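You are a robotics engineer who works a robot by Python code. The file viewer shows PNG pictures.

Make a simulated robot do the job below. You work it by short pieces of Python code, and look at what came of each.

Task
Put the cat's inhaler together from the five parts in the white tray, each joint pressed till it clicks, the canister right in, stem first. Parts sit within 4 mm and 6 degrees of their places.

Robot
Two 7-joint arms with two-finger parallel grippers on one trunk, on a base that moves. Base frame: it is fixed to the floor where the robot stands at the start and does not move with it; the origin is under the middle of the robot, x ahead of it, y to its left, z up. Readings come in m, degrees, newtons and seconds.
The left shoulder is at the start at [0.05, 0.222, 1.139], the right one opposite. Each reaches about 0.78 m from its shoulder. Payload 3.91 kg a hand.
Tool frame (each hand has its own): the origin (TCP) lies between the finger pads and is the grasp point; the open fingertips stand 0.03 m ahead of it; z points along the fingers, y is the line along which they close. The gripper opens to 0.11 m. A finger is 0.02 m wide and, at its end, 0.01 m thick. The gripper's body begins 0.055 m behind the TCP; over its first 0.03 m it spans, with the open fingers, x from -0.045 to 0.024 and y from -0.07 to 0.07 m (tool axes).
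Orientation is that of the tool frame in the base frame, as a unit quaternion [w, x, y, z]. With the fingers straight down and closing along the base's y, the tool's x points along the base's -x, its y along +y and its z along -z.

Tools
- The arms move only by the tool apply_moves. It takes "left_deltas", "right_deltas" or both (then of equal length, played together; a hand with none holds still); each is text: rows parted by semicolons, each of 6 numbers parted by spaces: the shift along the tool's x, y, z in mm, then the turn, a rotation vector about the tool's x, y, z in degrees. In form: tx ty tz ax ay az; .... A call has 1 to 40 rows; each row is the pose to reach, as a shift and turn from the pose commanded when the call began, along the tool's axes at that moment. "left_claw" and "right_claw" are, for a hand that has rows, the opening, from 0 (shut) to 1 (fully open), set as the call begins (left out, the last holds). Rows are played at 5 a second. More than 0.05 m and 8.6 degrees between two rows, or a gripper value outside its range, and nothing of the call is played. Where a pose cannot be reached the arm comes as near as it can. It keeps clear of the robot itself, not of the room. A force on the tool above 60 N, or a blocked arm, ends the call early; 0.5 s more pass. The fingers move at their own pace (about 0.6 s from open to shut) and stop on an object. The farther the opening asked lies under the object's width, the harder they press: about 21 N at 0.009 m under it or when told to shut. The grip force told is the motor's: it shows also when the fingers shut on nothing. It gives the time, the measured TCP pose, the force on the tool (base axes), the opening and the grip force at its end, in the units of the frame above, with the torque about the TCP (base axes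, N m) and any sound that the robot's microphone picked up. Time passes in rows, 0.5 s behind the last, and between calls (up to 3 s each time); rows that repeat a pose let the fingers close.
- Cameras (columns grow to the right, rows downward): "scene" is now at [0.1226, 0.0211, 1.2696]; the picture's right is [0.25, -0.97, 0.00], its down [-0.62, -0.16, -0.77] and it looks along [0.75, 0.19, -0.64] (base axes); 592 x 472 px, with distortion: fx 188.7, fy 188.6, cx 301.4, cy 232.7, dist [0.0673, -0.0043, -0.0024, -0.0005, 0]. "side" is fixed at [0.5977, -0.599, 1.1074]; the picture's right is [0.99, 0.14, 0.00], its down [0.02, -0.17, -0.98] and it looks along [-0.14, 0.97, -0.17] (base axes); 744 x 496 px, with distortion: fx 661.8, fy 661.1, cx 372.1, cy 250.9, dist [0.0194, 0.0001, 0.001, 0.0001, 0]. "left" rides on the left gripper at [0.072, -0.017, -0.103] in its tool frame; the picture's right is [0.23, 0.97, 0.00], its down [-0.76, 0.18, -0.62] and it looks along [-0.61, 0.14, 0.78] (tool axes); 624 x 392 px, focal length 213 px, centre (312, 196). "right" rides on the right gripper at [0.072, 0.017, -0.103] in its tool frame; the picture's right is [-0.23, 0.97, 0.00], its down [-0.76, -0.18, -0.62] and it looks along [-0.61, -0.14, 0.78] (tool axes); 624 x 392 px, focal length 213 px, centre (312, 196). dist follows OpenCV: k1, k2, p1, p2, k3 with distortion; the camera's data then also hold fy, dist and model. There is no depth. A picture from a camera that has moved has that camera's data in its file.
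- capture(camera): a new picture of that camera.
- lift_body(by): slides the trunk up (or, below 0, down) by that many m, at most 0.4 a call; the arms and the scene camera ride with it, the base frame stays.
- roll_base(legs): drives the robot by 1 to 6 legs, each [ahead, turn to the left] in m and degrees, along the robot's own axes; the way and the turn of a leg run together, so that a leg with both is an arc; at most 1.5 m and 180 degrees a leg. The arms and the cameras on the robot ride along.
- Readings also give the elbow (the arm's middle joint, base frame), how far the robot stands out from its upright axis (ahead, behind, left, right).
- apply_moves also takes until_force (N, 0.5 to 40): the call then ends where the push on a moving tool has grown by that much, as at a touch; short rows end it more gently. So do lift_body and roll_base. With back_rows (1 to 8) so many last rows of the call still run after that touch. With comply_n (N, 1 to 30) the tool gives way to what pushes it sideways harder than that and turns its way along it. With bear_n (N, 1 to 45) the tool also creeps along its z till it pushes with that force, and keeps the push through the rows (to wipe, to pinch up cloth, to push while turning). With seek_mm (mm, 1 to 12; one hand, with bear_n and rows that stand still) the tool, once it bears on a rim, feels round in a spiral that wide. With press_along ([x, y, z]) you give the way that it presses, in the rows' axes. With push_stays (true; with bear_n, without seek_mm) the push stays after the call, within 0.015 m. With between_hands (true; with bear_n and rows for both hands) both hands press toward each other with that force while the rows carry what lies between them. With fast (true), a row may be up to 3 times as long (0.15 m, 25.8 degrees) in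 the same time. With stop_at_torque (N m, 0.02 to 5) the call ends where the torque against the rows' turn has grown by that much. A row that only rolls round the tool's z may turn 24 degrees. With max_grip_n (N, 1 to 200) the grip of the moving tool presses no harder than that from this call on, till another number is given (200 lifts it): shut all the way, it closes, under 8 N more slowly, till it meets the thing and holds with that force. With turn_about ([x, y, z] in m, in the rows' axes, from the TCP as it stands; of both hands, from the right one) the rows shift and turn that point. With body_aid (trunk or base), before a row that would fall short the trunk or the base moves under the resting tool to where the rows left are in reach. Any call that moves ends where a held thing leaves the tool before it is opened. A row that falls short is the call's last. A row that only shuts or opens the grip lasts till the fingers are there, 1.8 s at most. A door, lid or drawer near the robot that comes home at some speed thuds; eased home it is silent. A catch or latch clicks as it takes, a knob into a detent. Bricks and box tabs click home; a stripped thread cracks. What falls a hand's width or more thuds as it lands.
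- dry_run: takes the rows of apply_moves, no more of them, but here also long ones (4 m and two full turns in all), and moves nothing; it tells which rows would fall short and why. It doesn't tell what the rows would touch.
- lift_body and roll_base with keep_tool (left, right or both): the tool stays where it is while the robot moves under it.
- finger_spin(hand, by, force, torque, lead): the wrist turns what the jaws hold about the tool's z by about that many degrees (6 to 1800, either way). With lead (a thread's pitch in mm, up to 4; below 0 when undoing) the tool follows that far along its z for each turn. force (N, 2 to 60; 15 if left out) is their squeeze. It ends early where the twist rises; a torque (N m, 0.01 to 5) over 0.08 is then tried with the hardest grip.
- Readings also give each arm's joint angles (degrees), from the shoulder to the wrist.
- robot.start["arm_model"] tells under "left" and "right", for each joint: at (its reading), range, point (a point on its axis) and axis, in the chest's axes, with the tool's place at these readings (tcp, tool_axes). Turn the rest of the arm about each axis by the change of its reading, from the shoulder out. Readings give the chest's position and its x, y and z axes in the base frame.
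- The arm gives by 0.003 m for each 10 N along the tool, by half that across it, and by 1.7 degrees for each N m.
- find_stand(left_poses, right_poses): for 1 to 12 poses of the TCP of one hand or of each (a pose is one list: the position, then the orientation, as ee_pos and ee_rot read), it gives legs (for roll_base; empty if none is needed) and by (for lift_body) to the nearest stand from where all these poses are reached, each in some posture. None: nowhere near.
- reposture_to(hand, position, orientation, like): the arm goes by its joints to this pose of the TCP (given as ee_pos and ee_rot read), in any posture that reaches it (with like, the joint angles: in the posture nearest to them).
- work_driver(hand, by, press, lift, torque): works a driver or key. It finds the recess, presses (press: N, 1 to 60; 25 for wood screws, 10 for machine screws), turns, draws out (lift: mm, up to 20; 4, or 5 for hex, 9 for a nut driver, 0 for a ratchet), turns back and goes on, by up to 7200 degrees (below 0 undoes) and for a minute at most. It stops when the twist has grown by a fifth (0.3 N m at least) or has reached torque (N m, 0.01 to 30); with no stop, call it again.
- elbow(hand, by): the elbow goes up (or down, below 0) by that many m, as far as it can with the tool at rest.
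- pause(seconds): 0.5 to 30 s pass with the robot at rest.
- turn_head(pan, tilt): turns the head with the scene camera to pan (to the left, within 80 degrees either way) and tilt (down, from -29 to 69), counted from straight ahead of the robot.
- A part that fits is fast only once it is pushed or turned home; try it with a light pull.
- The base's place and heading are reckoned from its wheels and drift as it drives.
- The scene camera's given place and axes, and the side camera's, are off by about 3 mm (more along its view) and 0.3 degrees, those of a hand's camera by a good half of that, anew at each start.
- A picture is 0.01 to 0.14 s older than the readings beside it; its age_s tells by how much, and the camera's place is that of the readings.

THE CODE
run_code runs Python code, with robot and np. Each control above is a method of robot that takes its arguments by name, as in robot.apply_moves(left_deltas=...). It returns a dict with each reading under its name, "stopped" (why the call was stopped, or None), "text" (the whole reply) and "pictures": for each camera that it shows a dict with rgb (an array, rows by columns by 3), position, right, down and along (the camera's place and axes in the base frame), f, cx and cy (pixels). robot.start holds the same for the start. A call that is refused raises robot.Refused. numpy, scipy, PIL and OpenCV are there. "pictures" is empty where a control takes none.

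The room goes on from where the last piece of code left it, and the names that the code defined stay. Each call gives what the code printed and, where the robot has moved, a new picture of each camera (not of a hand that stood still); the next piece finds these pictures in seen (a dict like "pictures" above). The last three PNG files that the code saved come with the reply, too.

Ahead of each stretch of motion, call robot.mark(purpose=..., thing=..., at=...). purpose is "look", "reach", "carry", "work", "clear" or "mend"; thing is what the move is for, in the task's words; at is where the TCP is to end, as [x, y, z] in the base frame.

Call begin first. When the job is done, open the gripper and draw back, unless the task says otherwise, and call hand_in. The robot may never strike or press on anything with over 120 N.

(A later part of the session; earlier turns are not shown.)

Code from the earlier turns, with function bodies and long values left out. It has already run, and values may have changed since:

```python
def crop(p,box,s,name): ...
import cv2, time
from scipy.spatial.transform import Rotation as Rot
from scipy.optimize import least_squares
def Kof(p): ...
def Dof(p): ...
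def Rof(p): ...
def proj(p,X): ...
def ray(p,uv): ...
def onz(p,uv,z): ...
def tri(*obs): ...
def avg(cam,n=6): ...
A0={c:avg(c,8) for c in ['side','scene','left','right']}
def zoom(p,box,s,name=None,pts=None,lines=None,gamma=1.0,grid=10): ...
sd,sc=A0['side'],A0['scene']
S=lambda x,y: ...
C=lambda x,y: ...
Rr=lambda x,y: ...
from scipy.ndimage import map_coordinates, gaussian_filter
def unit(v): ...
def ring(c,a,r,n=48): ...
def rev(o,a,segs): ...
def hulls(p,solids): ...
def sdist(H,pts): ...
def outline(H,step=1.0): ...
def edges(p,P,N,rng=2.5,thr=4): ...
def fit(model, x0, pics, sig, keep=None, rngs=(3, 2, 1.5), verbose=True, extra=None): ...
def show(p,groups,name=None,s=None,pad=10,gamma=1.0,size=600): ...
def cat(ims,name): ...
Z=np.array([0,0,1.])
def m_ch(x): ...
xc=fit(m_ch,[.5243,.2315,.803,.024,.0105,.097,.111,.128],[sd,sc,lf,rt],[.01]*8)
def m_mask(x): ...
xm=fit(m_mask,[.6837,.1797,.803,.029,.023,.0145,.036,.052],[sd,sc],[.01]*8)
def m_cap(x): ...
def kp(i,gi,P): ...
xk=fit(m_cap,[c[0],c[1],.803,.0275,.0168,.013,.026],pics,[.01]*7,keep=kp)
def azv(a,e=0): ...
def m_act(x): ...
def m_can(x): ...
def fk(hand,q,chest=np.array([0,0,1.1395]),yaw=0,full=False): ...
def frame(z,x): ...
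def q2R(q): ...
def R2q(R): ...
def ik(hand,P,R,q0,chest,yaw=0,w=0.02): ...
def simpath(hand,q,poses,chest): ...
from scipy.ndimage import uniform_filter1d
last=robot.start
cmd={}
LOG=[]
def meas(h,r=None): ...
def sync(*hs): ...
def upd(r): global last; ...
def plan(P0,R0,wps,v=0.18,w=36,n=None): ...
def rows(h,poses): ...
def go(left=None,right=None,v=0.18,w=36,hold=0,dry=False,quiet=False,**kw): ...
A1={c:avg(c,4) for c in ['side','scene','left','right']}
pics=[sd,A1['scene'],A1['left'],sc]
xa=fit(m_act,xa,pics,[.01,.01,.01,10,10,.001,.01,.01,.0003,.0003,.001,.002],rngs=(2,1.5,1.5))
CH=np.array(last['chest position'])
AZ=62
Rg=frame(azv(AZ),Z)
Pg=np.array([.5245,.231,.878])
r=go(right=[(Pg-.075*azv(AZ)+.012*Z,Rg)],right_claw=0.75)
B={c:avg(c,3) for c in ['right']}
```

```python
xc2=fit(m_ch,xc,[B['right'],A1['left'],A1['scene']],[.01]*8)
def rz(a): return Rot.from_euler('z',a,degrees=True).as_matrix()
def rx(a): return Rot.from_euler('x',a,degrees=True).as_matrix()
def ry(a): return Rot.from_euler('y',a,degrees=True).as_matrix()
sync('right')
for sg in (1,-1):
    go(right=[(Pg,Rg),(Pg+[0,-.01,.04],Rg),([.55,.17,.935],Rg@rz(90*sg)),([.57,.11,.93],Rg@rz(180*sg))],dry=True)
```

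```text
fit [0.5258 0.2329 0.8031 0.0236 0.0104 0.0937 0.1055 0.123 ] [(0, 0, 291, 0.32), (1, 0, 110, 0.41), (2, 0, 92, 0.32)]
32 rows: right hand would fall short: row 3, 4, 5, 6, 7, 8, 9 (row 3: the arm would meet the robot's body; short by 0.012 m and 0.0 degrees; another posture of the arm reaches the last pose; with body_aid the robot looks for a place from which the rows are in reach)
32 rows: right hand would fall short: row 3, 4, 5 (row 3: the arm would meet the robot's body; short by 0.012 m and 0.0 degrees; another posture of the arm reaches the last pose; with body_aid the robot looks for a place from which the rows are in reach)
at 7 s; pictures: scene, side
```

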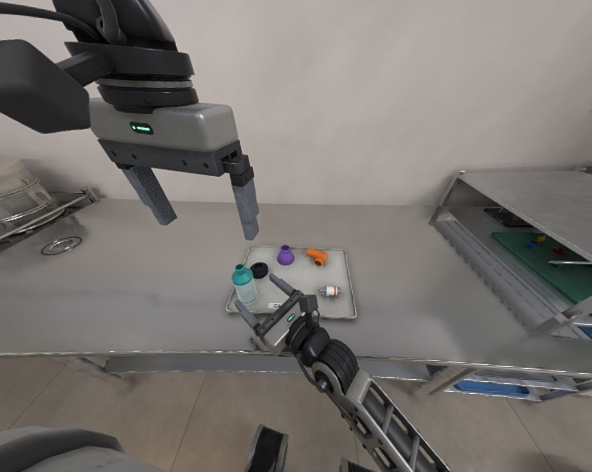

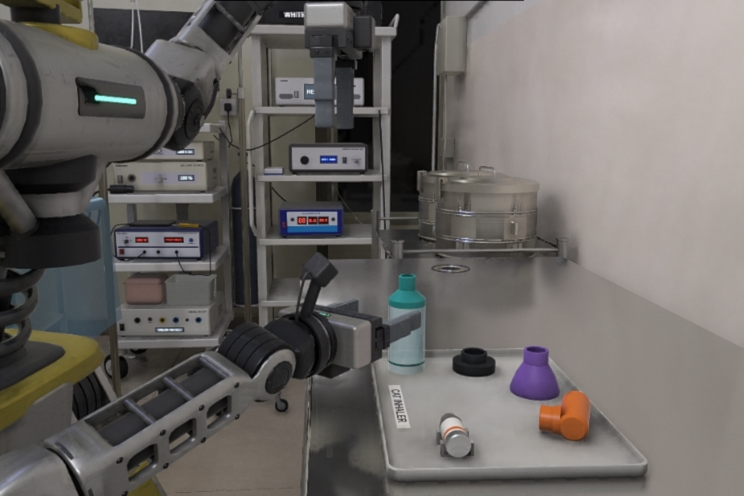

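```python
Pg=np.array([.5255,.2325,.878])
for a in (66,72,78,84,90):
    R_=frame(azv(a),Z); print(a)
    go(right=[(Pg,R_)],v=.08,w=20,dry=True)
    for sg in (1,-1):
        go(right=[(Pg,R_),(Pg+[0,-.01,.04],R_),([.55,.17,.935],R_@rz(90*sg)),([.57,.11,.93],R_@rz(180*sg))],dry=True)
    simpath('right',last['right_joint angles'],[('g',Pg,R_)],CH)
```

```text
66
8 rows: every row is in reach
32 rows: every row is in reach
32 rows: every row is in reach
right g [  12.   -6.  -54.   87. -122.   14.  -50.] err 0.0 elbow [ 0.28 -0.18  0.85]
72
8 rows: every row is in reach
32 rows: every row is in reach
32 rows: every row is in reach
right g [  26.    1.  -67.   85. -104.    7.  -51.] err 0.0 elbow [ 0.35 -0.21  0.88]
78
8 rows: every row is in reach
32 rows: every row is in reach
32 rows: every row is in reach
right g [  52.    5.  -96.   83. -102.  -14.  -25.] err 0.0 elbow [ 0.44 -0.23  0.95]
84
9 rows: every row is in reach
33 rows: right hand would fall short: row 31, 32 (row 31: joint 7 at its end (1 is at the shoulder); short by 0.002 m and 4.0 degrees; another posture of the arm reaches the last pose; with body_aid the robot looks for a place from which the rows are in reach)
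33 rows: every row is in reach
right g [  62.    3. -108.   79. -111.  -22.   -5.] err 0.0 elbow [ 0.47 -0.22  0.99]
90
10 rows: every row is in reach
34 rows: right hand would fall short: row 31, 32, 33, 34 (row 31: joint 3, 7 at its end (1 is at the shoulder); short by 0.004 m and 7.0 degrees; another posture of the arm reaches the last pose; with body_aid the robot looks for a place from which the rows are in reach)
34 rows: every row is in reach
right g [  69.   -0. -116.   75. -118.  -30.   10.] err 0.0 elbow [ 0.48 -0.2   1.02]
at 7 s; pictures: scene, side
```

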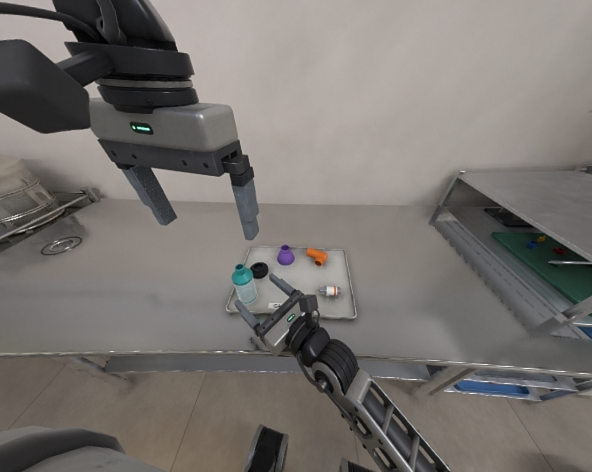

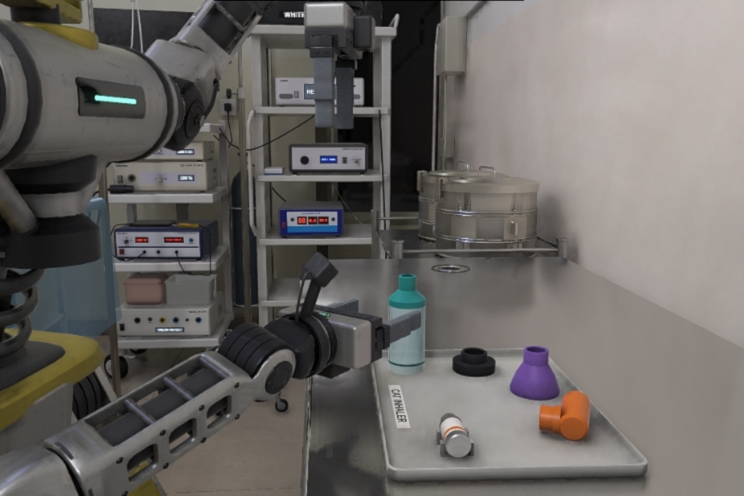

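```python
Rg=frame(azv(69),Z)
r=go(right=[(Pg,Rg)],v=.08,w=20)
def grip(h,val,n=1,**kw):
    r=upd(robot.apply_moves(**{h+'_deltas':'; '.join(['0 0 0 0 0 0']*n),h+'_claw':val},**kw)); print(r['text']); return r
if not r['stopped'] and np.linalg.norm(meas('right')[0]-Pg)<.003:
    grip('right',0.0)
```

```text
time_s: 8.9
left_ee_pos: [0.4441, 0.1899, 1.1443]
left_ee_rot: [0.0, -0.001, 1.0, 0.001]
left_contact_force: [0.6, 0.7, -0.2]
left_moment: [0.01, 0.03, 0.02]
left_opening: 0.1099
left_finger_force: 0.1
left_joint angles: [-15.7, 133.8, 49.8, 124.8, -41.2, 84.9, -121.8]
left_elbow: [0.278, 0.4275, 1.3446]
right_ee_pos: [0.523, 0.2341, 0.8779]
right_ee_rot: [-0.4, 0.585, 0.4, 0.582]
right_contact_force: [-0.2, -0.2, -0.2]
right_moment: [-0.01, 0.02, -0.01]
right_opening: 0.0829
right_finger_force: 0.0
right_joint angles: [23.4, 0.3, -66.3, 86.2, -136.5, 6.0, -21.7]
right_elbow: [0.3338, -0.2039, 0.8722]
right joints allow a turn about the tool's z of: [50.0, -180.0]
trunk travel left (down, up): [-0.381, 0.101]
robot x, y, heading: [0.1564, 0.0037, -0.2]
stands out: [0.426, 0.293, 0.497, 0.293]
chest position: [0.1583, 0.0006, 1.14]
chest axes: [[1.0, 0.0009, 0.0], [-0.0009, 1.0, 0.0], [0.0, 0.0, 1.0]]
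head pan, tilt: [14.3, 39.5]
right meas-aim mm [-2.5  1.6 -0.1] deg [-0.14  0.2  -0.14] stopped None
time_s: 9.9
left_ee_pos: [0.4441, 0.19, 1.1443]
left_ee_rot: [0.0, -0.001, 1.0, 0.001]
left_contact_force: [0.1, 0.0, 0.0]
left_mean force: [0.23, -0.16, -0.12]
left_moment: [0.01, 0.02, 0.04]
left_opening: 0.1099
left_finger_force: 0.0
left_joint angles: [-15.7, 133.8, 49.8, 124.8, -41.2, 84.9, -121.8]
left_elbow: [0.278, 0.4275, 1.3446]
right_ee_pos: [0.5231, 0.2341, 0.8782]
right_ee_rot: [-0.4, 0.585, 0.399, 0.582]
right_contact_force: [-0.5, 0.8, -0.4]
right_mean force: [-0.16, 0.14, 0.24]
right_moment: [-0.01, 0.01, -0.02]
right_opening: 0.0468
right_finger_force: 21.1
right_joint angles: [23.4, 0.3, -66.2, 86.2, -136.5, 6.1, -21.7]
right_elbow: [0.3338, -0.2039, 0.8722]
right joints allow a turn about the tool's z of: [50.0, -180.0]
trunk travel left (down, up): [-0.381, 0.101]
robot x, y, heading: [0.1564, 0.0037, -0.2]
stands out: [0.409, 0.293, 0.497, 0.293]
chest position: [0.1583, 0.0006, 1.1399]
chest axes: [[1.0, 0.0009, 0.0], [-0.0009, 1.0, 0.0], [0.0, 0.0, 1.0]]
head pan, tilt: [14.3, 39.6]
at 10 s; pictures: scene, right, side
```

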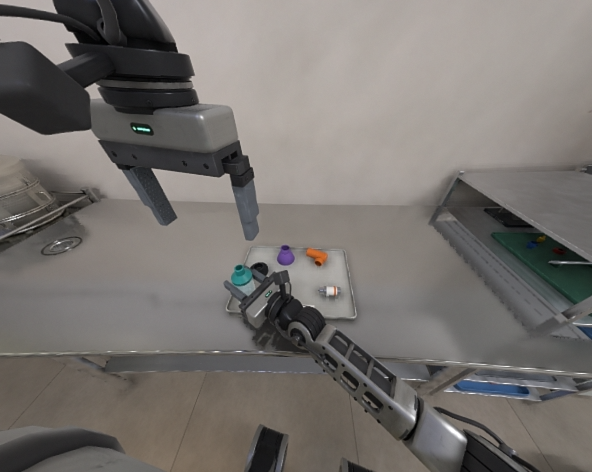

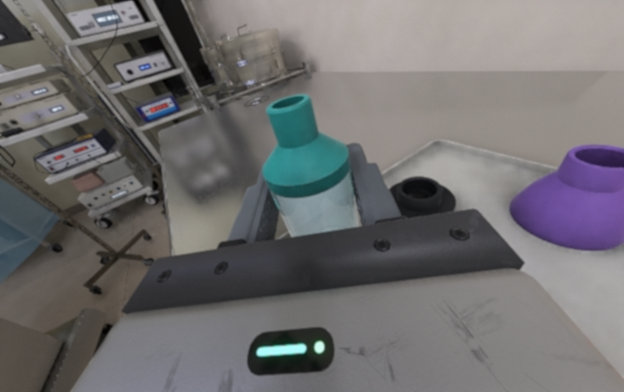

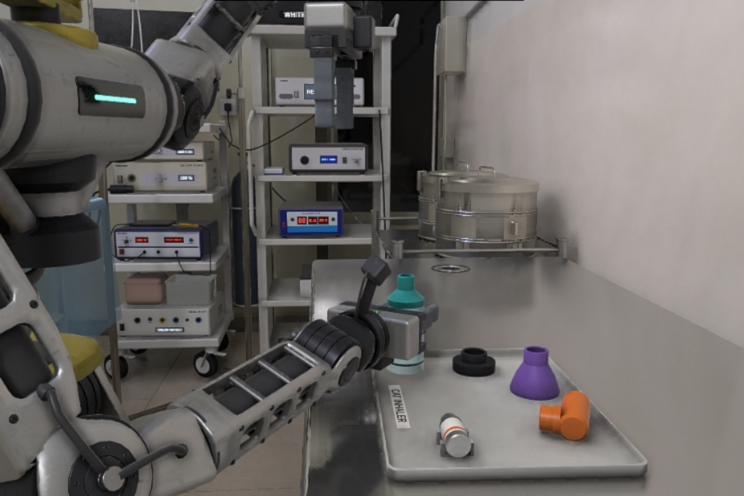

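```python
B1={c:avg(c,3) for c in ['right']}
sync('right'); Pg,Rg=cmd['right']
for a in (45,55):
  for sg in (1,-1):
    print(a,sg)
    wp=[(Pg+[0,-.005,.035],Rg),([.548,.17,.945],frame(azv((a+69)/2),Z)@rz(90*sg)),([.575,.10,.945],frame(azv(a),-Z))]
    go(right=wp,dry=True)
    simpath('right',last['right_joint angles'],[('w',*x) for x in wp],CH)
```

```text
45 1
30 rows: right hand would fall short: row 11, 15, 16, 22, 23, 24, 25, 26, 27, 28, 29, 30 (row 11: the arm would meet the robot's body; short by 0.003 m and 4.0 degrees; another posture of the arm reaches the last pose; with body_aid the robot looks for a place from which the rows are in reach)
right w [  14.   -5.  -53.   93. -129.   21.  -41.] err 0.0 elbow [ 0.29 -0.18  0.86]
right w [  -4.  -17.  -34.  106. -141.   35.   39.] err 0.0 elbow [ 0.21 -0.12  0.86]
right w [ -11.  -21.  -25.  113. -144.   36.  124.] err 0.0 elbow [ 0.17 -0.11  0.87]
45 -1
30 rows: right hand would fall short: row 20, 21, 22, 23, 24, 25, 26, 27, 28, 29, 30 (row 20: the arm would meet the robot's body; short by 0.005 m and 5.0 degrees; another posture of the arm reaches the last pose; with body_aid the robot looks for a place from which the rows are in reach)
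right w [  14.   -5.  -53.   93. -129.   21.  -41.] err 0.0 elbow [ 0.29 -0.18  0.86]
right w [   8.   -3.  -47.  106. -156.   25. -108.] err 0.0 elbow [ 0.26 -0.19  0.85]
right w [   5.    3.  -43.  113. -164.   25. -172.] err 0.0611 elbow [ 0.25 -0.23  0.84]
55 1
30 rows: every row is in reach
right w [  14.   -5.  -53.   93. -129.   21.  -41.] err 0.0 elbow [ 0.29 -0.18  0.86]
right w [   1.  -12.  -36.  105. -134.   37.   41.] err 0.0 elbow [ 0.23 -0.15  0.85]
right w [  -3.  -12.  -25.  111. -132.   41.  127.] err 0.0 elbow [ 0.21 -0.15  0.85]
55 -1
30 rows: every row is in reach
right w [  14.   -5.  -53.   93. -129.   21.  -41.] err 0.0 elbow [ 0.29 -0.18  0.86]
right w [  16.    3.  -51.  105. -148.   23. -105.] err 0.0 elbow [ 0.3  -0.22  0.86]
right w [  19.   16.  -52.  111. -164.   19. -171.] err 0.0001 elbow [ 0.31 -0.29  0.87]
at 10 s; pictures: scene, side
```

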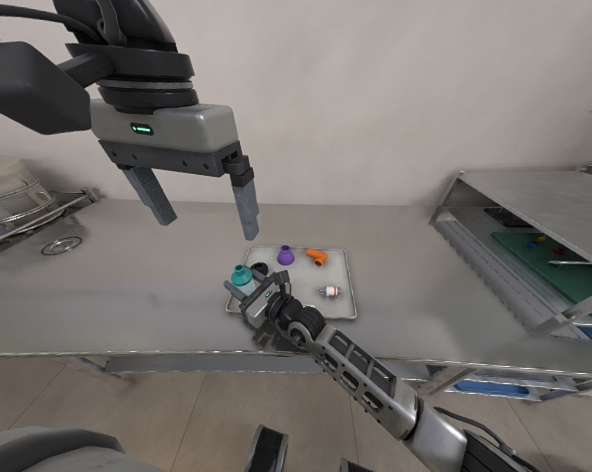

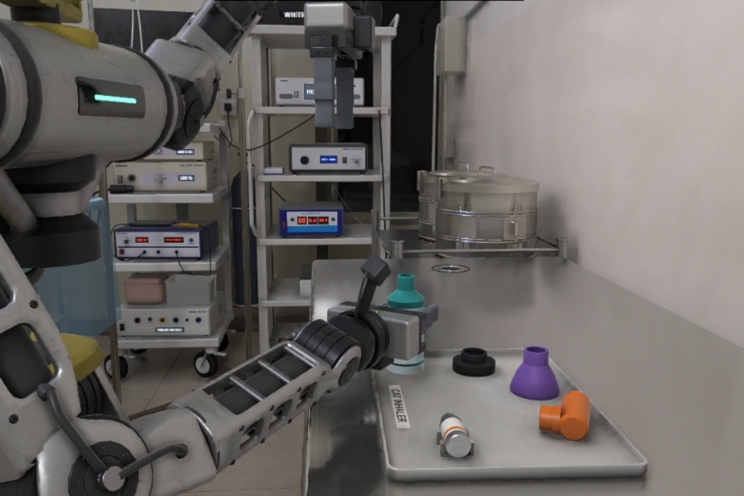

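```python
a=58; Pf=np.array([.585,.09,.945])
wp=[(Pg+[0,-.005,.04],Rg),([.552,.165,.945],frame(azv((a+69)/2),Z)@rz(90)),(Pf,frame(azv(a),-Z))]
go(right=wp,dry=True)
robot.mark(purpose='carry',thing='spacer chamber, rear end up for its end cap',at=Pf.tolist())
r=go(right=wp)
```

```text
30 rows: every row is in reach
time_s: 16.3
left_ee_pos: [0.4442, 0.1899, 1.1442]
left_ee_rot: [0.0, -0.001, 1.0, 0.001]
left_contact_force: [0.6, -0.8, -0.5]
left_moment: [-0.01, -0.02, 0.0]
left_opening: 0.1099
left_finger_force: 0.0
left_joint angles: [-15.7, 133.8, 49.8, 124.8, -41.2, 84.9, -121.8]
left_elbow: [0.278, 0.4275, 1.3446]
right_ee_pos: [0.588, 0.0882, 0.9423]
right_ee_rot: [0.619, -0.345, 0.616, 0.343]
right_contact_force: [-0.5, -0.4, 0.1]
right_moment: [-0.02, 0.01, 0.0]
right_opening: 0.0468
right_finger_force: 20.6
right_joint angles: [5.4, -0.1, -29.7, 109.0, -124.6, 35.6, 133.1]
right_elbow: [0.2523, -0.213, 0.844]
right joints allow a turn about the tool's z of: [0.0, -360.0]
trunk travel left (down, up): [-0.381, 0.101]
robot x, y, heading: [0.1564, 0.0037, -0.2]
stands out: [0.474, 0.293, 0.497, 0.293]
chest position: [0.1584, 0.0006, 1.1399]
chest axes: [[1.0, 0.0009, -0.0001], [-0.0009, 1.0, 0.0001], [0.0001, -0.0001, 1.0]]
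head pan, tilt: [14.3, 39.6]
right meas-aim mm [ 3.  -1.8 -2.7] deg [-0.02 -0.29  0.24] stopped None
at 16 s; pictures: scene, right, side
```

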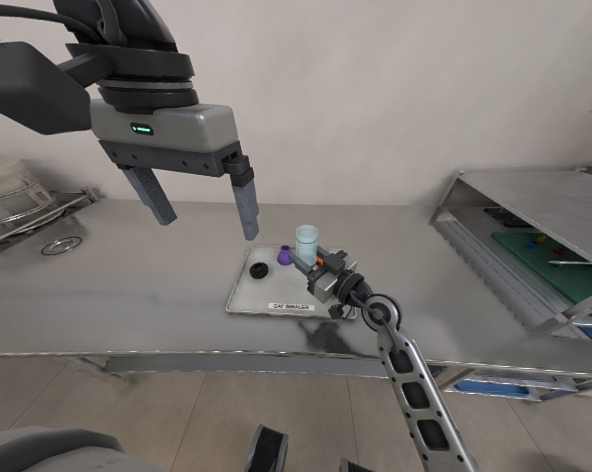

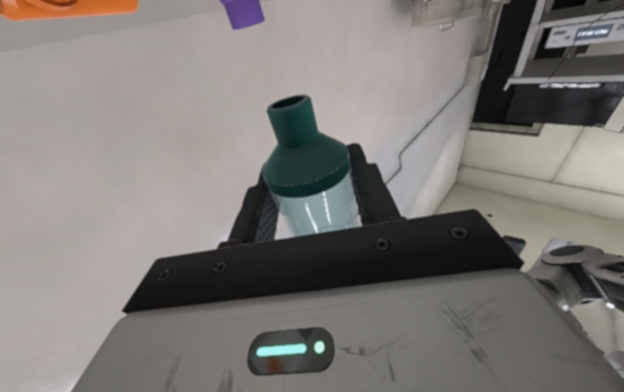

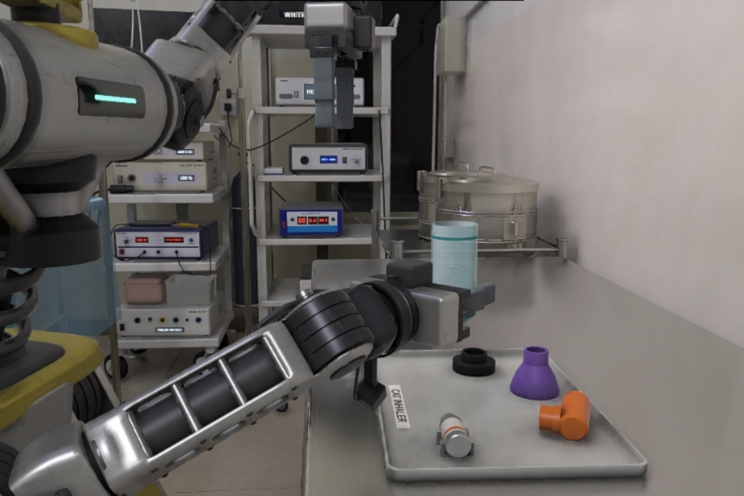

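```python
RL=frame(-Z,azv(0)); PL0=np.array([.612,.241,.90])
q,e,el=ik('left',PL0,RL,[75,50,-80,100,-98,90,48],CH); print(q.round(1),e,el)
qs=np.array(last['left_joint angles'])
for t in np.linspace(0,1,11):
    P,R_,pts,_=fk('left',qs+(q-qs)*t,CH,0,True); print(P.round(3),R_[:,2].round(2),'cam',(P+R_@[.072,-.017,-.103]).round(2),'elbow',pts[3].round(2))
qL=q
```

```text
[ 76.6  51.2 -81.5  99.9 -98.6  89.5  48.2] 4.748807824597171e-06 [0.4051 0.4425 1.0957]
[0.443 0.189 1.145] [ 0. -0. -1.] cam [0.37 0.17 1.25] elbow [0.28 0.43 1.35]
[0.468 0.247 1.151] [ 0.09 -0.06 -0.99] cam [0.4  0.2  1.25] elbow [0.24 0.46 1.32]
[0.483 0.301 1.143] [ 0.15 -0.12 -0.98] cam [0.44 0.25 1.25] elbow [0.22 0.48 1.28]
[0.494 0.344 1.12 ] [ 0.18 -0.18 -0.97] cam [0.48 0.29 1.23] elbow [0.21 0.5  1.24]
[0.504 0.37  1.085] [ 0.18 -0.25 -0.95] cam [0.51 0.33 1.2 ] elbow [0.21 0.52 1.2 ]
[0.518 0.376 1.043] [ 0.16 -0.3  -0.94] cam [0.55 0.36 1.16] elbow [0.22 0.52 1.16]
[0.536 0.363 1.   ] [ 0.12 -0.33 -0.94] cam [0.59 0.36 1.12] elbow [0.25 0.52 1.12]
[0.556 0.336 0.963] [ 0.06 -0.32 -0.94] cam [0.62 0.35 1.07] elbow [0.28 0.51 1.09]
[0.575 0.302 0.933] [ 0.01 -0.27 -0.96] cam [0.65 0.32 1.04] elbow [0.32 0.49 1.08]
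[0.593 0.268 0.912] [-0.02 -0.16 -0.99] cam [0.67 0.29 1.01] elbow [0.37 0.47 1.08]
[0.612 0.241 0.9  ] [ 0.  0. -1.] cam [0.68 0.26 1.  ] elbow [0.41 0.44 1.1 ]
at 16 s; pictures: none, as the robot has not moved
```

```python
robot.mark(purpose='reach',thing='black end cap',at=[.612,.241,.846])
r=upd(robot.reposture_to(hand='left',position=PL0.tolist(),orientation=R2q(RL),like=[float(a) for a in qL])); print(r['text'])
cmd['left']=(PL0,RL)
C1={c:avg(c,4) for c in ['left','side','scene']}
show(C1['left'],m_cap(xk)+m_mask(xm),'a.png',size=1100,gamma=.6)
```

```text
time_s: 20.9
left_ee_pos: [0.6121, 0.2419, 0.9011]
left_ee_rot: [0.001, 1.0, -0.002, 0.0]
left_contact_force: [0.0, -0.5, -0.6]
left_moment: [0.01, 0.03, 0.0]
left_opening: 0.1099
left_finger_force: 0.2
left_joint angles: [75.5, 51.0, -79.9, 99.7, -99.0, 90.4, 47.7]
left_elbow: [0.4039, 0.445, 1.0919]
right_ee_pos: [0.5872, 0.0894, 0.9431]
right_ee_rot: [0.619, -0.345, 0.616, 0.343]
right_contact_force: [0.4, 0.0, -0.3]
right_moment: [-0.04, -0.03, 0.0]
right_opening: 0.0468
right_finger_force: 21.0
right_joint angles: [5.3, -0.4, -29.5, 109.2, -125.0, 35.9, 133.1]
right_elbow: [0.2518, -0.2087, 0.8422]
trunk travel left (down, up): [-0.381, 0.101]
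robot x, y, heading: [0.1564, 0.0037, -0.2]
stands out: [0.555, 0.293, 0.508, 0.293]
chest position: [0.1583, 0.0007, 1.1393]
chest axes: [[1.0, 0.0009, 0.0], [-0.0009, 1.0, 0.0], [0.0, 0.0, 1.0]]
head pan, tilt: [14.3, 39.6]
at 21 s; pictures: scene, right, left, side, a.png
```

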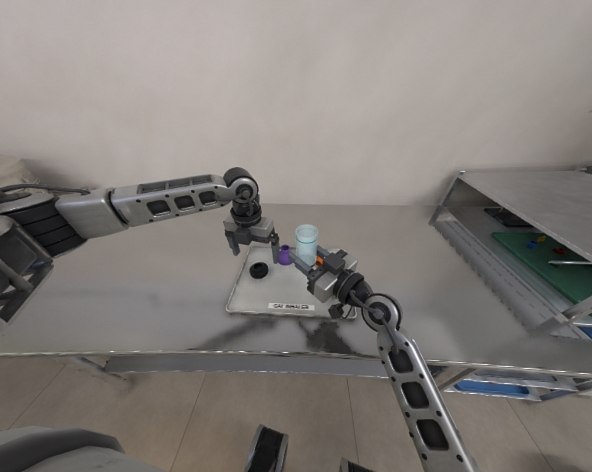

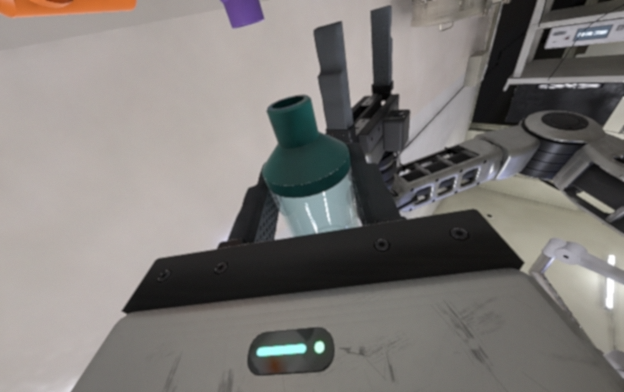

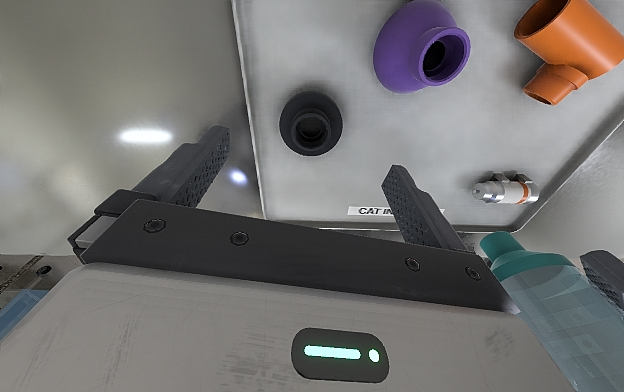

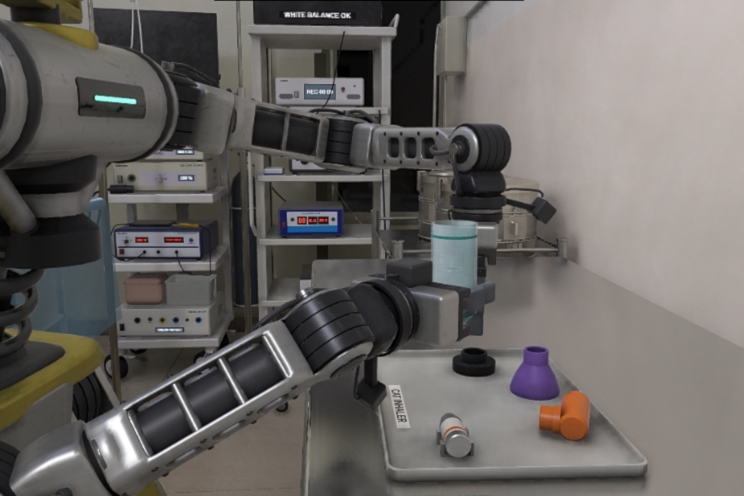

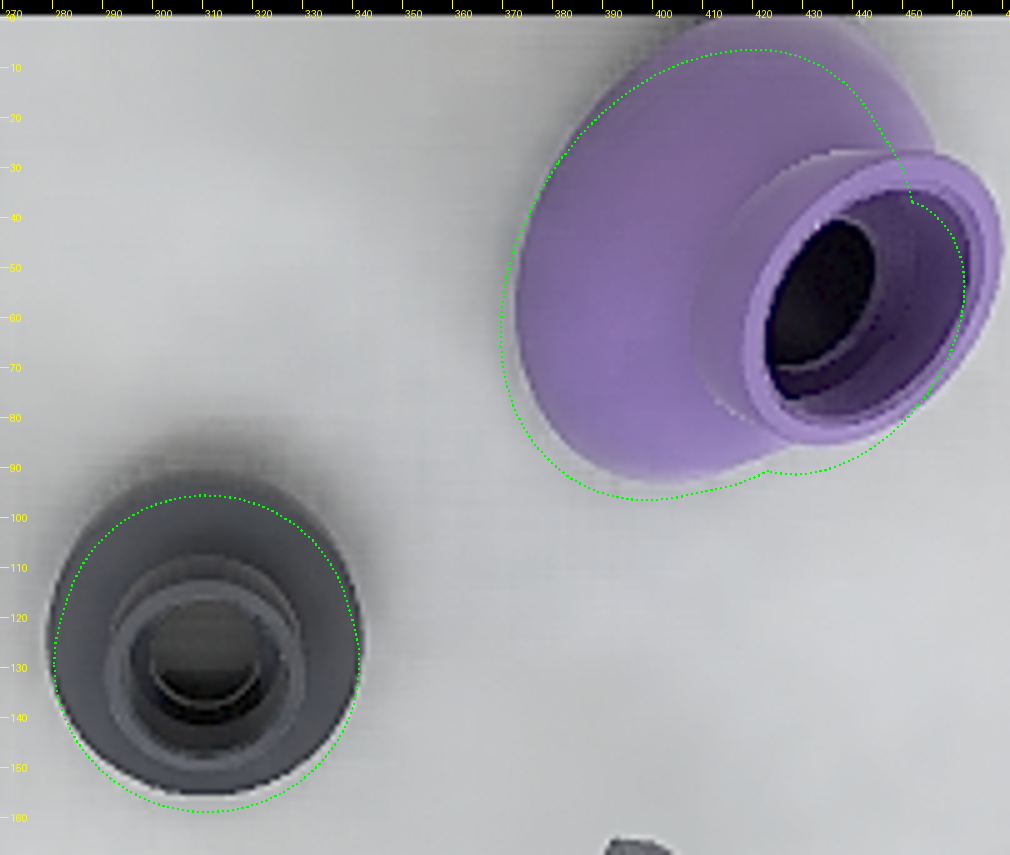

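```python
def toolcam(p,P,R):
    q=dict(p); q['position']=R.T@(p['position']-P)
    for k in ('right','down','along'): q[k]=R.T@p[k]
    return q
for p,r_,h in [(A0['left'],robot.start,'left'),(A1['left'],LOG[0],'left'),(C1['left'],last,'left'),(A0['right'],robot.start,'right'),(A1['right'],LOG[0],'right'),(B['right'],LOG[1],'right')]:
    t=toolcam(p,*meas(h,r_)); print(h,t['position'],t['right'],t['along'])
tl=toolcam(C1['left'],*meas('left')); tr=toolcam(A1['right'],*meas('right',LOG[0]))
def fing(o):
    L=[]
    for s in (-1,1):
        y=s*o/2; L.append(np.array([[.01,y,-.03],[.01,y,.03],[-.01,y,.03],[-.01,y,-.03]])); L.append(np.array([[.01,y,.03],[.01,y+s*.01,.03],[.01,y+s*.01,.02]]))
    return L
cat([zoom(tl,(170,115,245,205),8,lines=fing(.11)),zoom(tl,(370,155,445,245),8,lines=fing(.11))],'a.png')
zoom(C1['left'],(462,160,552,220),14,'b.png')
zoom(C1['left'],(504,0,624,115),9,'c.png')
```

```text
left [ 0.0734 -0.016  -0.1032] [0.2278 0.9738 0.0025] [-0.6073  0.14    0.782 ]
left [ 0.0739 -0.0178 -0.1034] [0.2268 0.9739 0.0041] [-0.6092  0.1386  0.7809]
left [ 0.073  -0.0152 -0.101 ] [0.2279 0.9737 0.0015] [-0.6094  0.1413  0.7802]
right [ 0.0732  0.016  -0.1036] [-0.2282  0.9737 -0.0026] [-0.6061 -0.1398  0.783 ]
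right [ 0.0723  0.0164 -0.1034] [-0.2265  0.974  -0.0026] [-0.6065 -0.1388  0.7828]
right [ 0.0717  0.0172 -0.1038] [-0.2293  0.9733 -0.0031] [-0.6076 -0.1406  0.7816]
at 21 s; pictures: a.png, b.png, c.png
```

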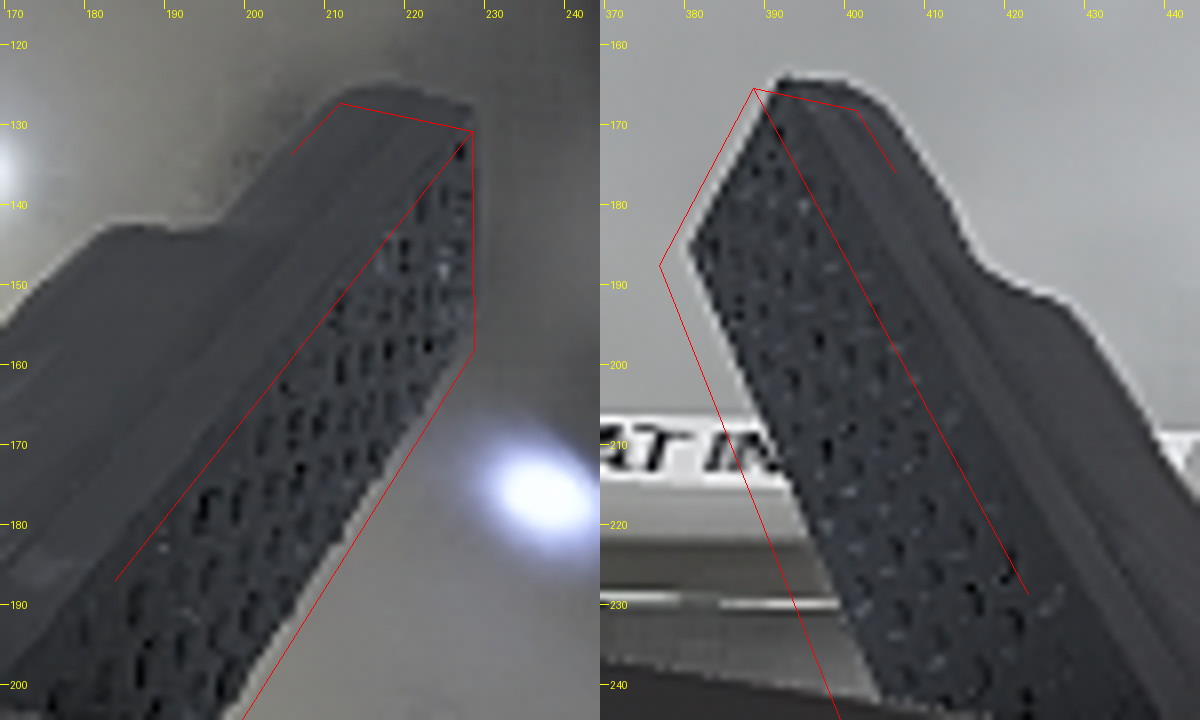

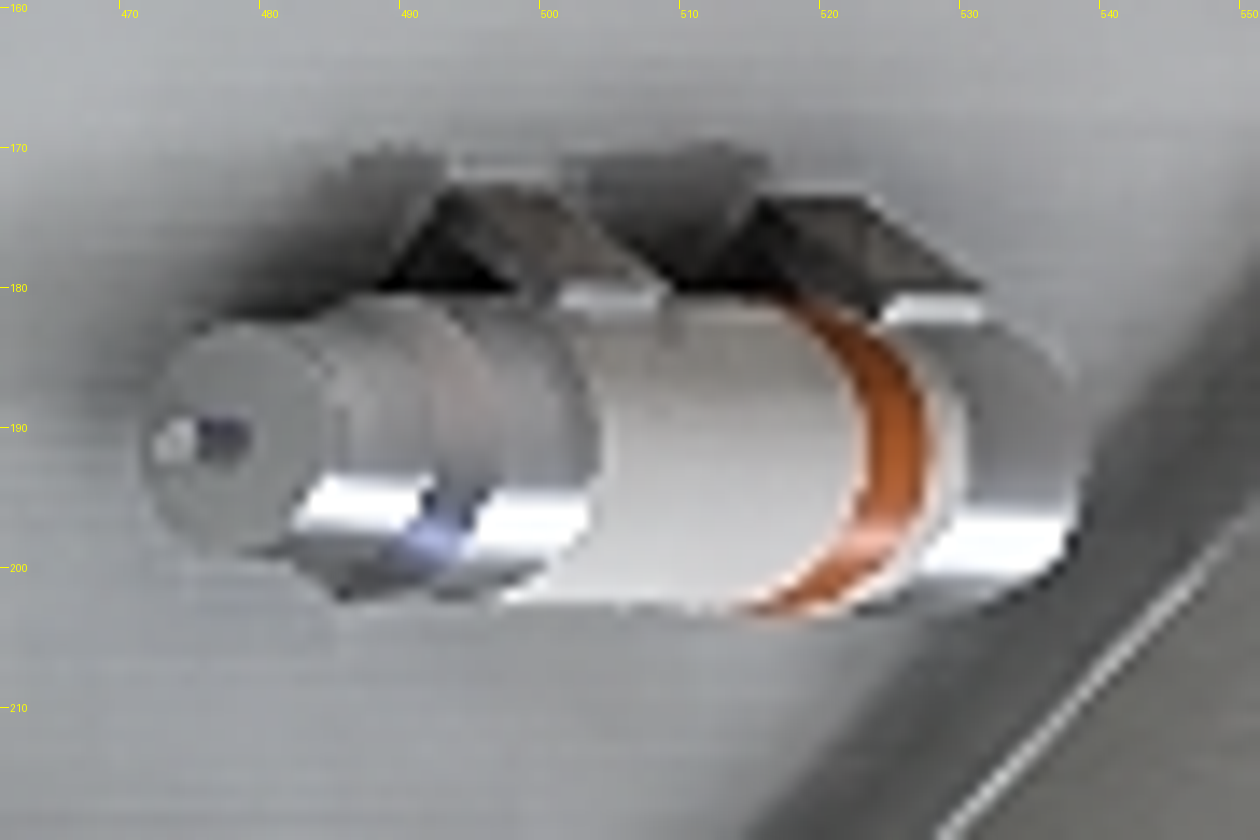

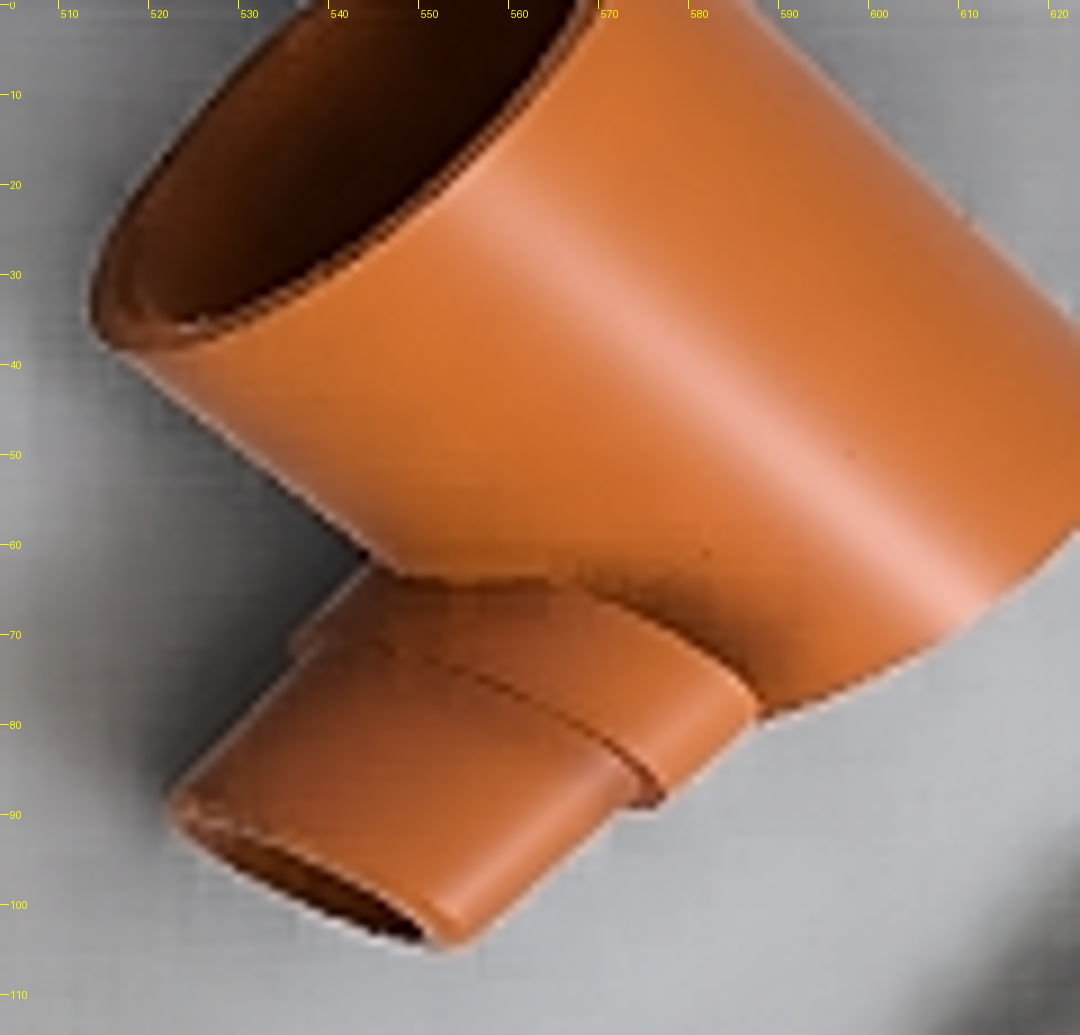

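```python
def nominal(h):
    s=1 if h=='left' else -1
    al=unit([-.6077,s*.1398,.7817]); ri=np.array([s*.228,.9737,s*.0026]); ri=unit(ri-al*(ri@al))
    return dict(position=np.array([.0724,-s*.0166,-.1031]),right=ri,down=np.cross(al,ri),along=al,f=213.,cx=311.5,cy=195.5)
NOM={h:nominal(h) for h in ('left','right')}
def toolpose(h,p):
    R=Rof(p).T@Rof(NOM[h]); return p['position']-R@NOM[h]['position'],R
tr=dict(NOM['right'],rgb=A1['right']['rgb'])
cat([zoom(tr,(195,160,260,230),10,lines=fing(.11),gamma=.6),zoom(tr,(380,120,445,190),10,lines=fing(.11),gamma=.6)],'a.png')
for p,r_,h in [(A0['left'],robot.start,'left'),(A1['left'],LOG[0],'left'),(C1['left'],last,'left'),(A0['right'],robot.start,'right'),(A1['right'],LOG[0],'right'),(B['right'],LOG[1],'right'),(B1['right'],LOG[3],'right')]:
    P,R=toolpose(h,p); Pm,Rm=meas(h,r_); Pk,Rk=fk(h,r_[h+'_joint angles'],np.array(r_['chest position']),np.degrees(r_['chest axes'][0][1]))
    print(h,((Pm-P)*1000).round(1),((Pk-P)*1000).round(1),Rot.from_matrix(Rm@R.T).as_rotvec(degrees=True).round(2),Rot.from_matrix(Rk@R.T).as_rotvec(degrees=True).round(2))
zoom(C1['left'],(270,85,350,165),12,'b.png',gamma=.45)
zoom(B1['right'],(380,135,624,255),5,'c.png',gamma=.6)
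```

```text
left [ 1.1 -0.6 -0.1] [ 1.  -0.3 -0.4] [-0.01 -0.03 -0.  ] [-0.17 -0.02  0.01]
left [ 1.3  1.4 -0.4] [0.4 1.4 0.6] [0.05 0.1  0.05] [-0.05 -0.09  0.11]
left [-0.4  1.6  1.9] [-0.1  1.4  1. ] [ 0.1  -0.12 -0.01] [0.21 0.07 0.1 ]
right [ 1.   0.6 -0.4] [ 0.4 -0.5 -0.6] [-0.01 -0.12  0.02] [ 0.17 -0.08 -0.01]
right [ 0.1  0.1 -0.2] [-0.1 -0.1  0.3] [-0.01 -0.1  -0.07] [ 0.17 -0.07 -0.06]
right [-0.1  0.8  0.7] [-0.3  0.9  0.3] [-0.03 -0.09  0.01] [ 0.08 -0.06 -0.03]
right [-1.7  0.5 -0.2] [-0.2  0.5 -0.5] [ 0.03  0.14 -0.17] [-0.04  0.11 -0.19]
at 21 s; pictures: a.png, b.png, c.png
```

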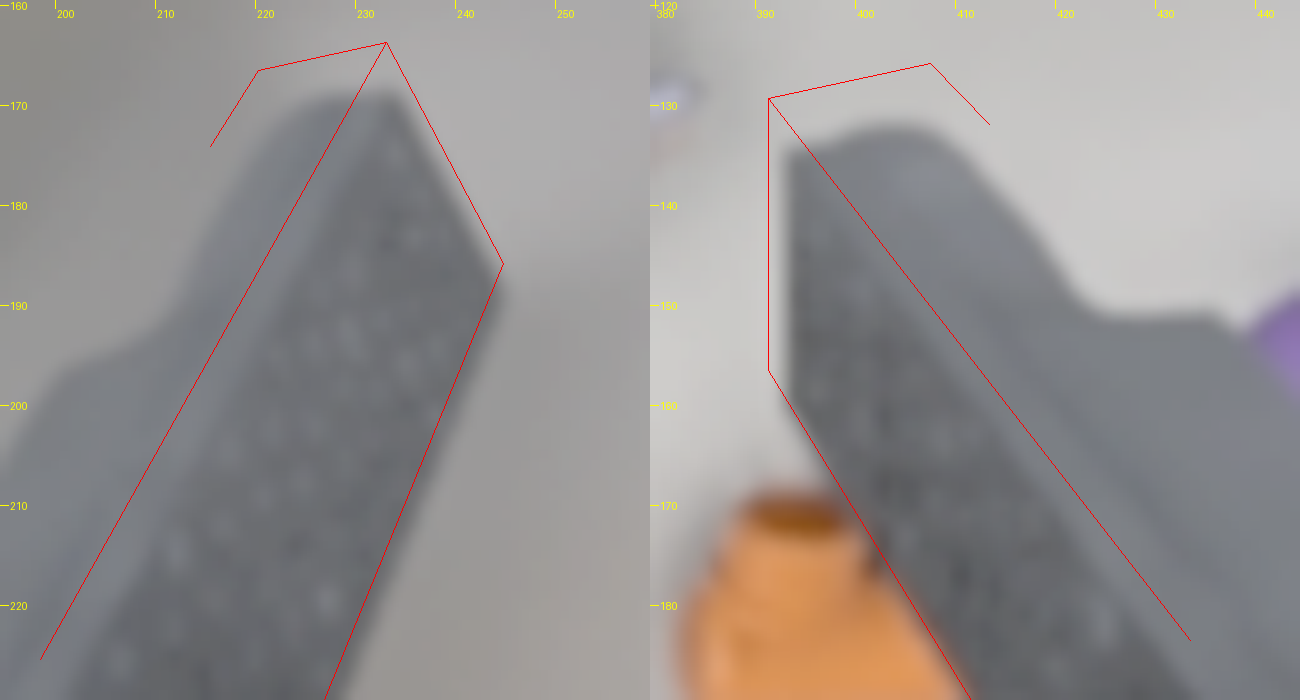

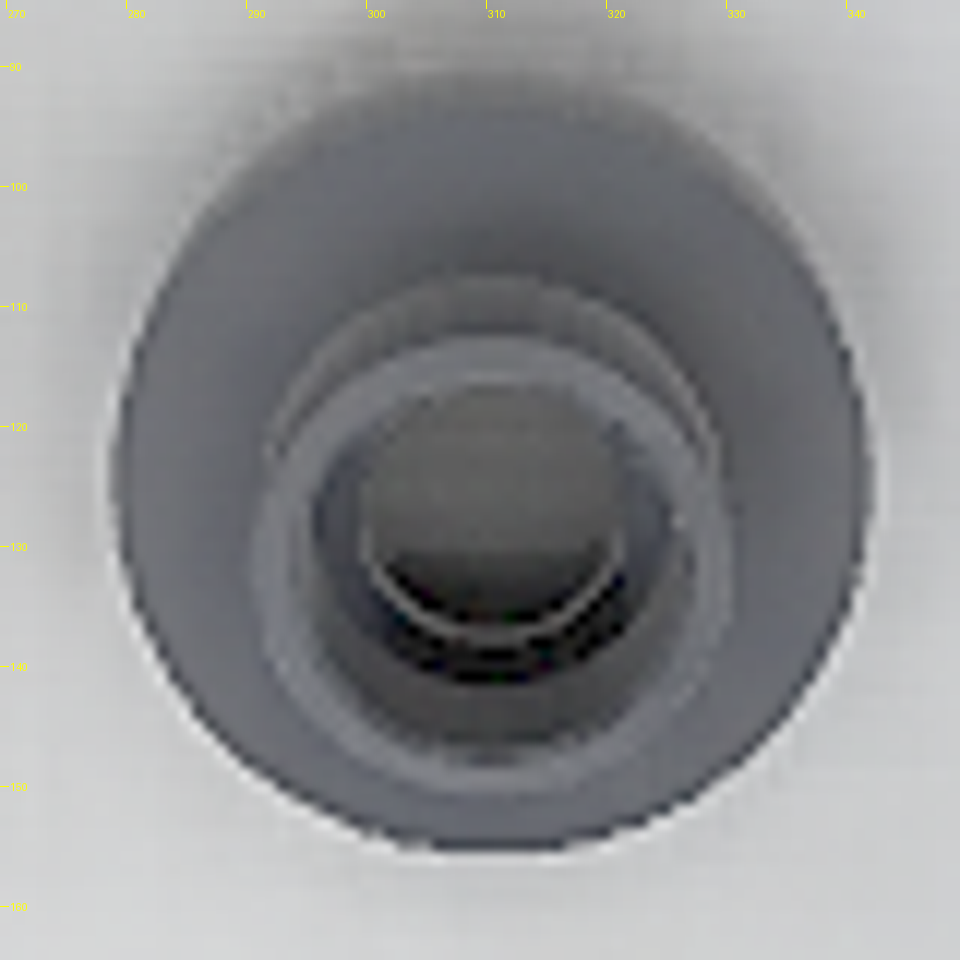

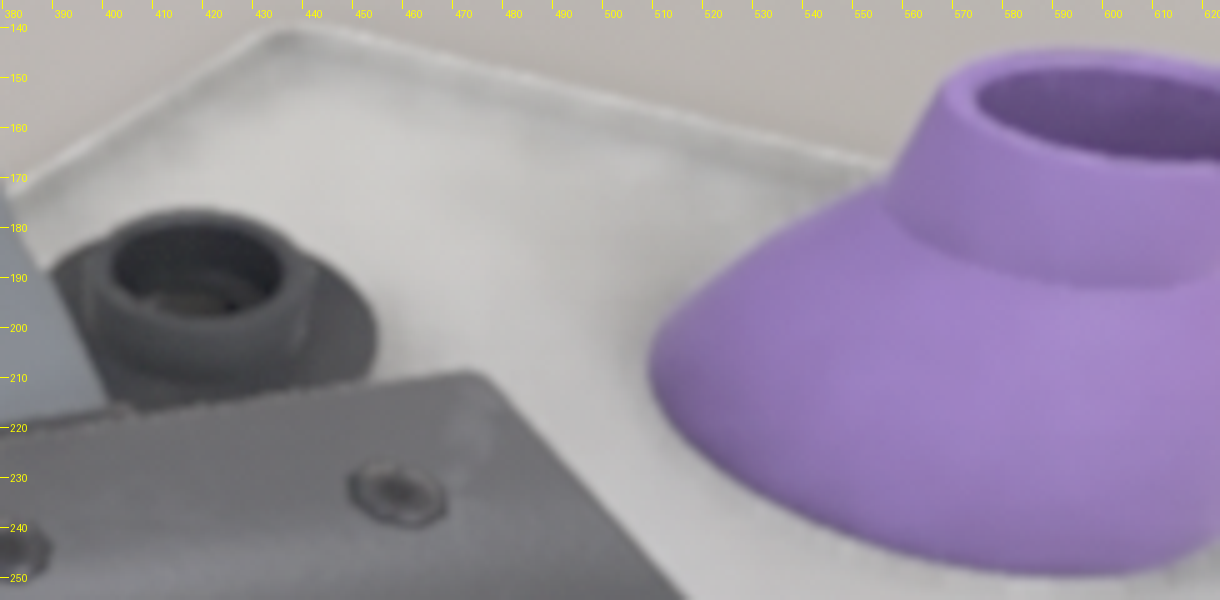

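```python
def blob(img,uv,r):
    g=img.astype(float).mean(2); u,v=uv
    for it in range(3):
        yy,xx=np.mgrid[int(v)-r:int(v)+r+1,int(u)-r-3:int(u)+r+4]; a=gaussian_filter(g,0.7)[yy,xx]
        bg=np.median(np.r_[a[:,0],a[:,-1]]); m=(a<bg-0.45*(bg-a.min())).astype(np.uint8)
        pts=np.c_[xx[m>0],yy[m>0]]; h=cv2.convexHull(pts.astype(np.float32)); M=cv2.moments(h); u,v=M['m10']/M['m00'],M['m01']/M['m00']
    return np.array([u,v])
SCR={'left':np.array([blob(A1['left']['rgb'],uv,r) for uv,r in [((154,226),11),((239,238.5),10),((412,264.5),9),((472,273.5),9)]]),
     'right':np.array([blob(A1['right']['rgb'],uv,r) for uv,r in [((164,276),9),((221.5,268),9),((382,245),10),((459,234),11)]])}
print(SCR)
FC={'left':np.array([(228.6,127.6),(228.75,154.75),(391.9,164.1),(380.5,185.25)]),'right':np.array([(234.0,168.7),(245.3,189.0),(393.0,134.2),(393.0,160.5)])}
def bestpose(h,p,r_):
    a=[meas(h,r_),fk(h,r_[h+'_joint angles'],np.array(r_['chest position']),np.degrees(r_['chest axes'][0][1]))]
    if p is not None: a.append(toolpose(h,p))
    return np.mean([x[0] for x in a],0),Rot.from_matrix([x[1] for x in a]).mean().as_matrix()
def nudge(p,d):
    q=dict(p); R=Rot.from_rotvec(d[3:],degrees=True).as_matrix(); q['position']=p['position']+d[:3]
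    for k in ('right','down','along'): q[k]=R@p[k]
    return q
def xform(p,P,R):
    q=dict(p); q['position']=P+R@p['position']
    for k in ('right','down','along'): q[k]=R@p[k]
    return q
# parameter blocks
PB={'mL':(np.zeros(6),[.002]*3+[.2]*3),'mR':(np.zeros(6),[.002]*3+[.2]*3),'mS':(np.zeros(6),[.004]*3+[.3]*3),'mD':(np.zeros(6),[.003,.006,.003]+[.3]*3),
    'drift':(np.zeros(3),[.003,.003,.2]),'g':(np.array([.03,.01,.055,.024,.047,.024,-.065]),[.0007,.0004,.0003,.01,.01,.001,.01]),
    'z0':(np.array([.803]),[.01]),
    'ch':(np.array([.5255,.2325,.0236,.0104,.095,.107,.124]),[.01,.01]+[.002]*5),
    'mask':(np.array([.686,.179,.0287,.0235,.0142,.0355,.0505]),[.01,.01]+[.002]*5),
    'cap':(np.array([.6135,.241,.0275,.0165,.0127,.0242]),[.01,.01]+[.002]*4),
    'act':(np.array([.713,.061,79.3,169.3,.0143,.0143,.051,.0143,.0124,.0205,.0335]),[.01,.01,5,5]+[.002]*7)}
def gres(v):
    zt,hw,ho,y1,y2,xs,zs=v['g']; o=[]
    for h,k in (('left','mL'),('right','mR')):
        c=nudge(NOM[h],v[k])
        o.append((proj(c,[[hw,-ho,zt],[-hw,-ho,zt],[hw,ho,zt],[-hw,ho,zt]])-FC[h]).ravel()/.4)
        o.append((proj(c,[[xs,-y2,zs],[xs,-y1,zs],[xs,y1,zs],[xs,y2,zs]])-SCR[h]).ravel()/.5)
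    return np.concatenate(o)
def unpack(z,keys):
    v={};i=0
    for k in keys:
        n=len(PB[k][0]); v[k]=PB[k][0]+z[i:i+n]*np.array(PB[k][1]); i+=n
    return v
ks=['mL','mR','g']
s=least_squares(lambda z:np.r_[gres(unpack(z,ks)),z],np.zeros(19)); v0=unpack(s.x,ks); print(v0,gres(v0).round(1))
```

```text
{'left': array([[154.184 , 225.4501],
       [238.9826, 238.2916],
       [411.7718, 264.4993],
       [472.1419, 273.3663]]), 'right': array([[164.7379, 274.7099],
       [221.2634, 266.8313],
       [381.5411, 244.6884],
       [458.8865, 233.8999]])}
{'mL': array([-0.0026,  0.0003,  0.0032, -0.0193, -0.013 , -0.1695]), 'mR': array([ 0.0026, -0.0003,  0.001 ,  0.0825,  0.0142, -0.1397]), 'g': array([ 0.0295,  0.0096,  0.0553,  0.0247,  0.0451,  0.0234, -0.0637])} [-0.2  0.2 -0.2  0.   1.  -0.6 -0.   0.9  0.1  0.3 -0.1  0.  -0.2 -0.5 -0.2 -0.1  1.1 -1.4  0.5 -0.   0.1  1.2 -0.4 -0.5 -0.5  1.2  0.1  0.8 -0.  -0.5 -0.3
 -0.9]
at 21 s; pictures: none, as the robot has not moved
```

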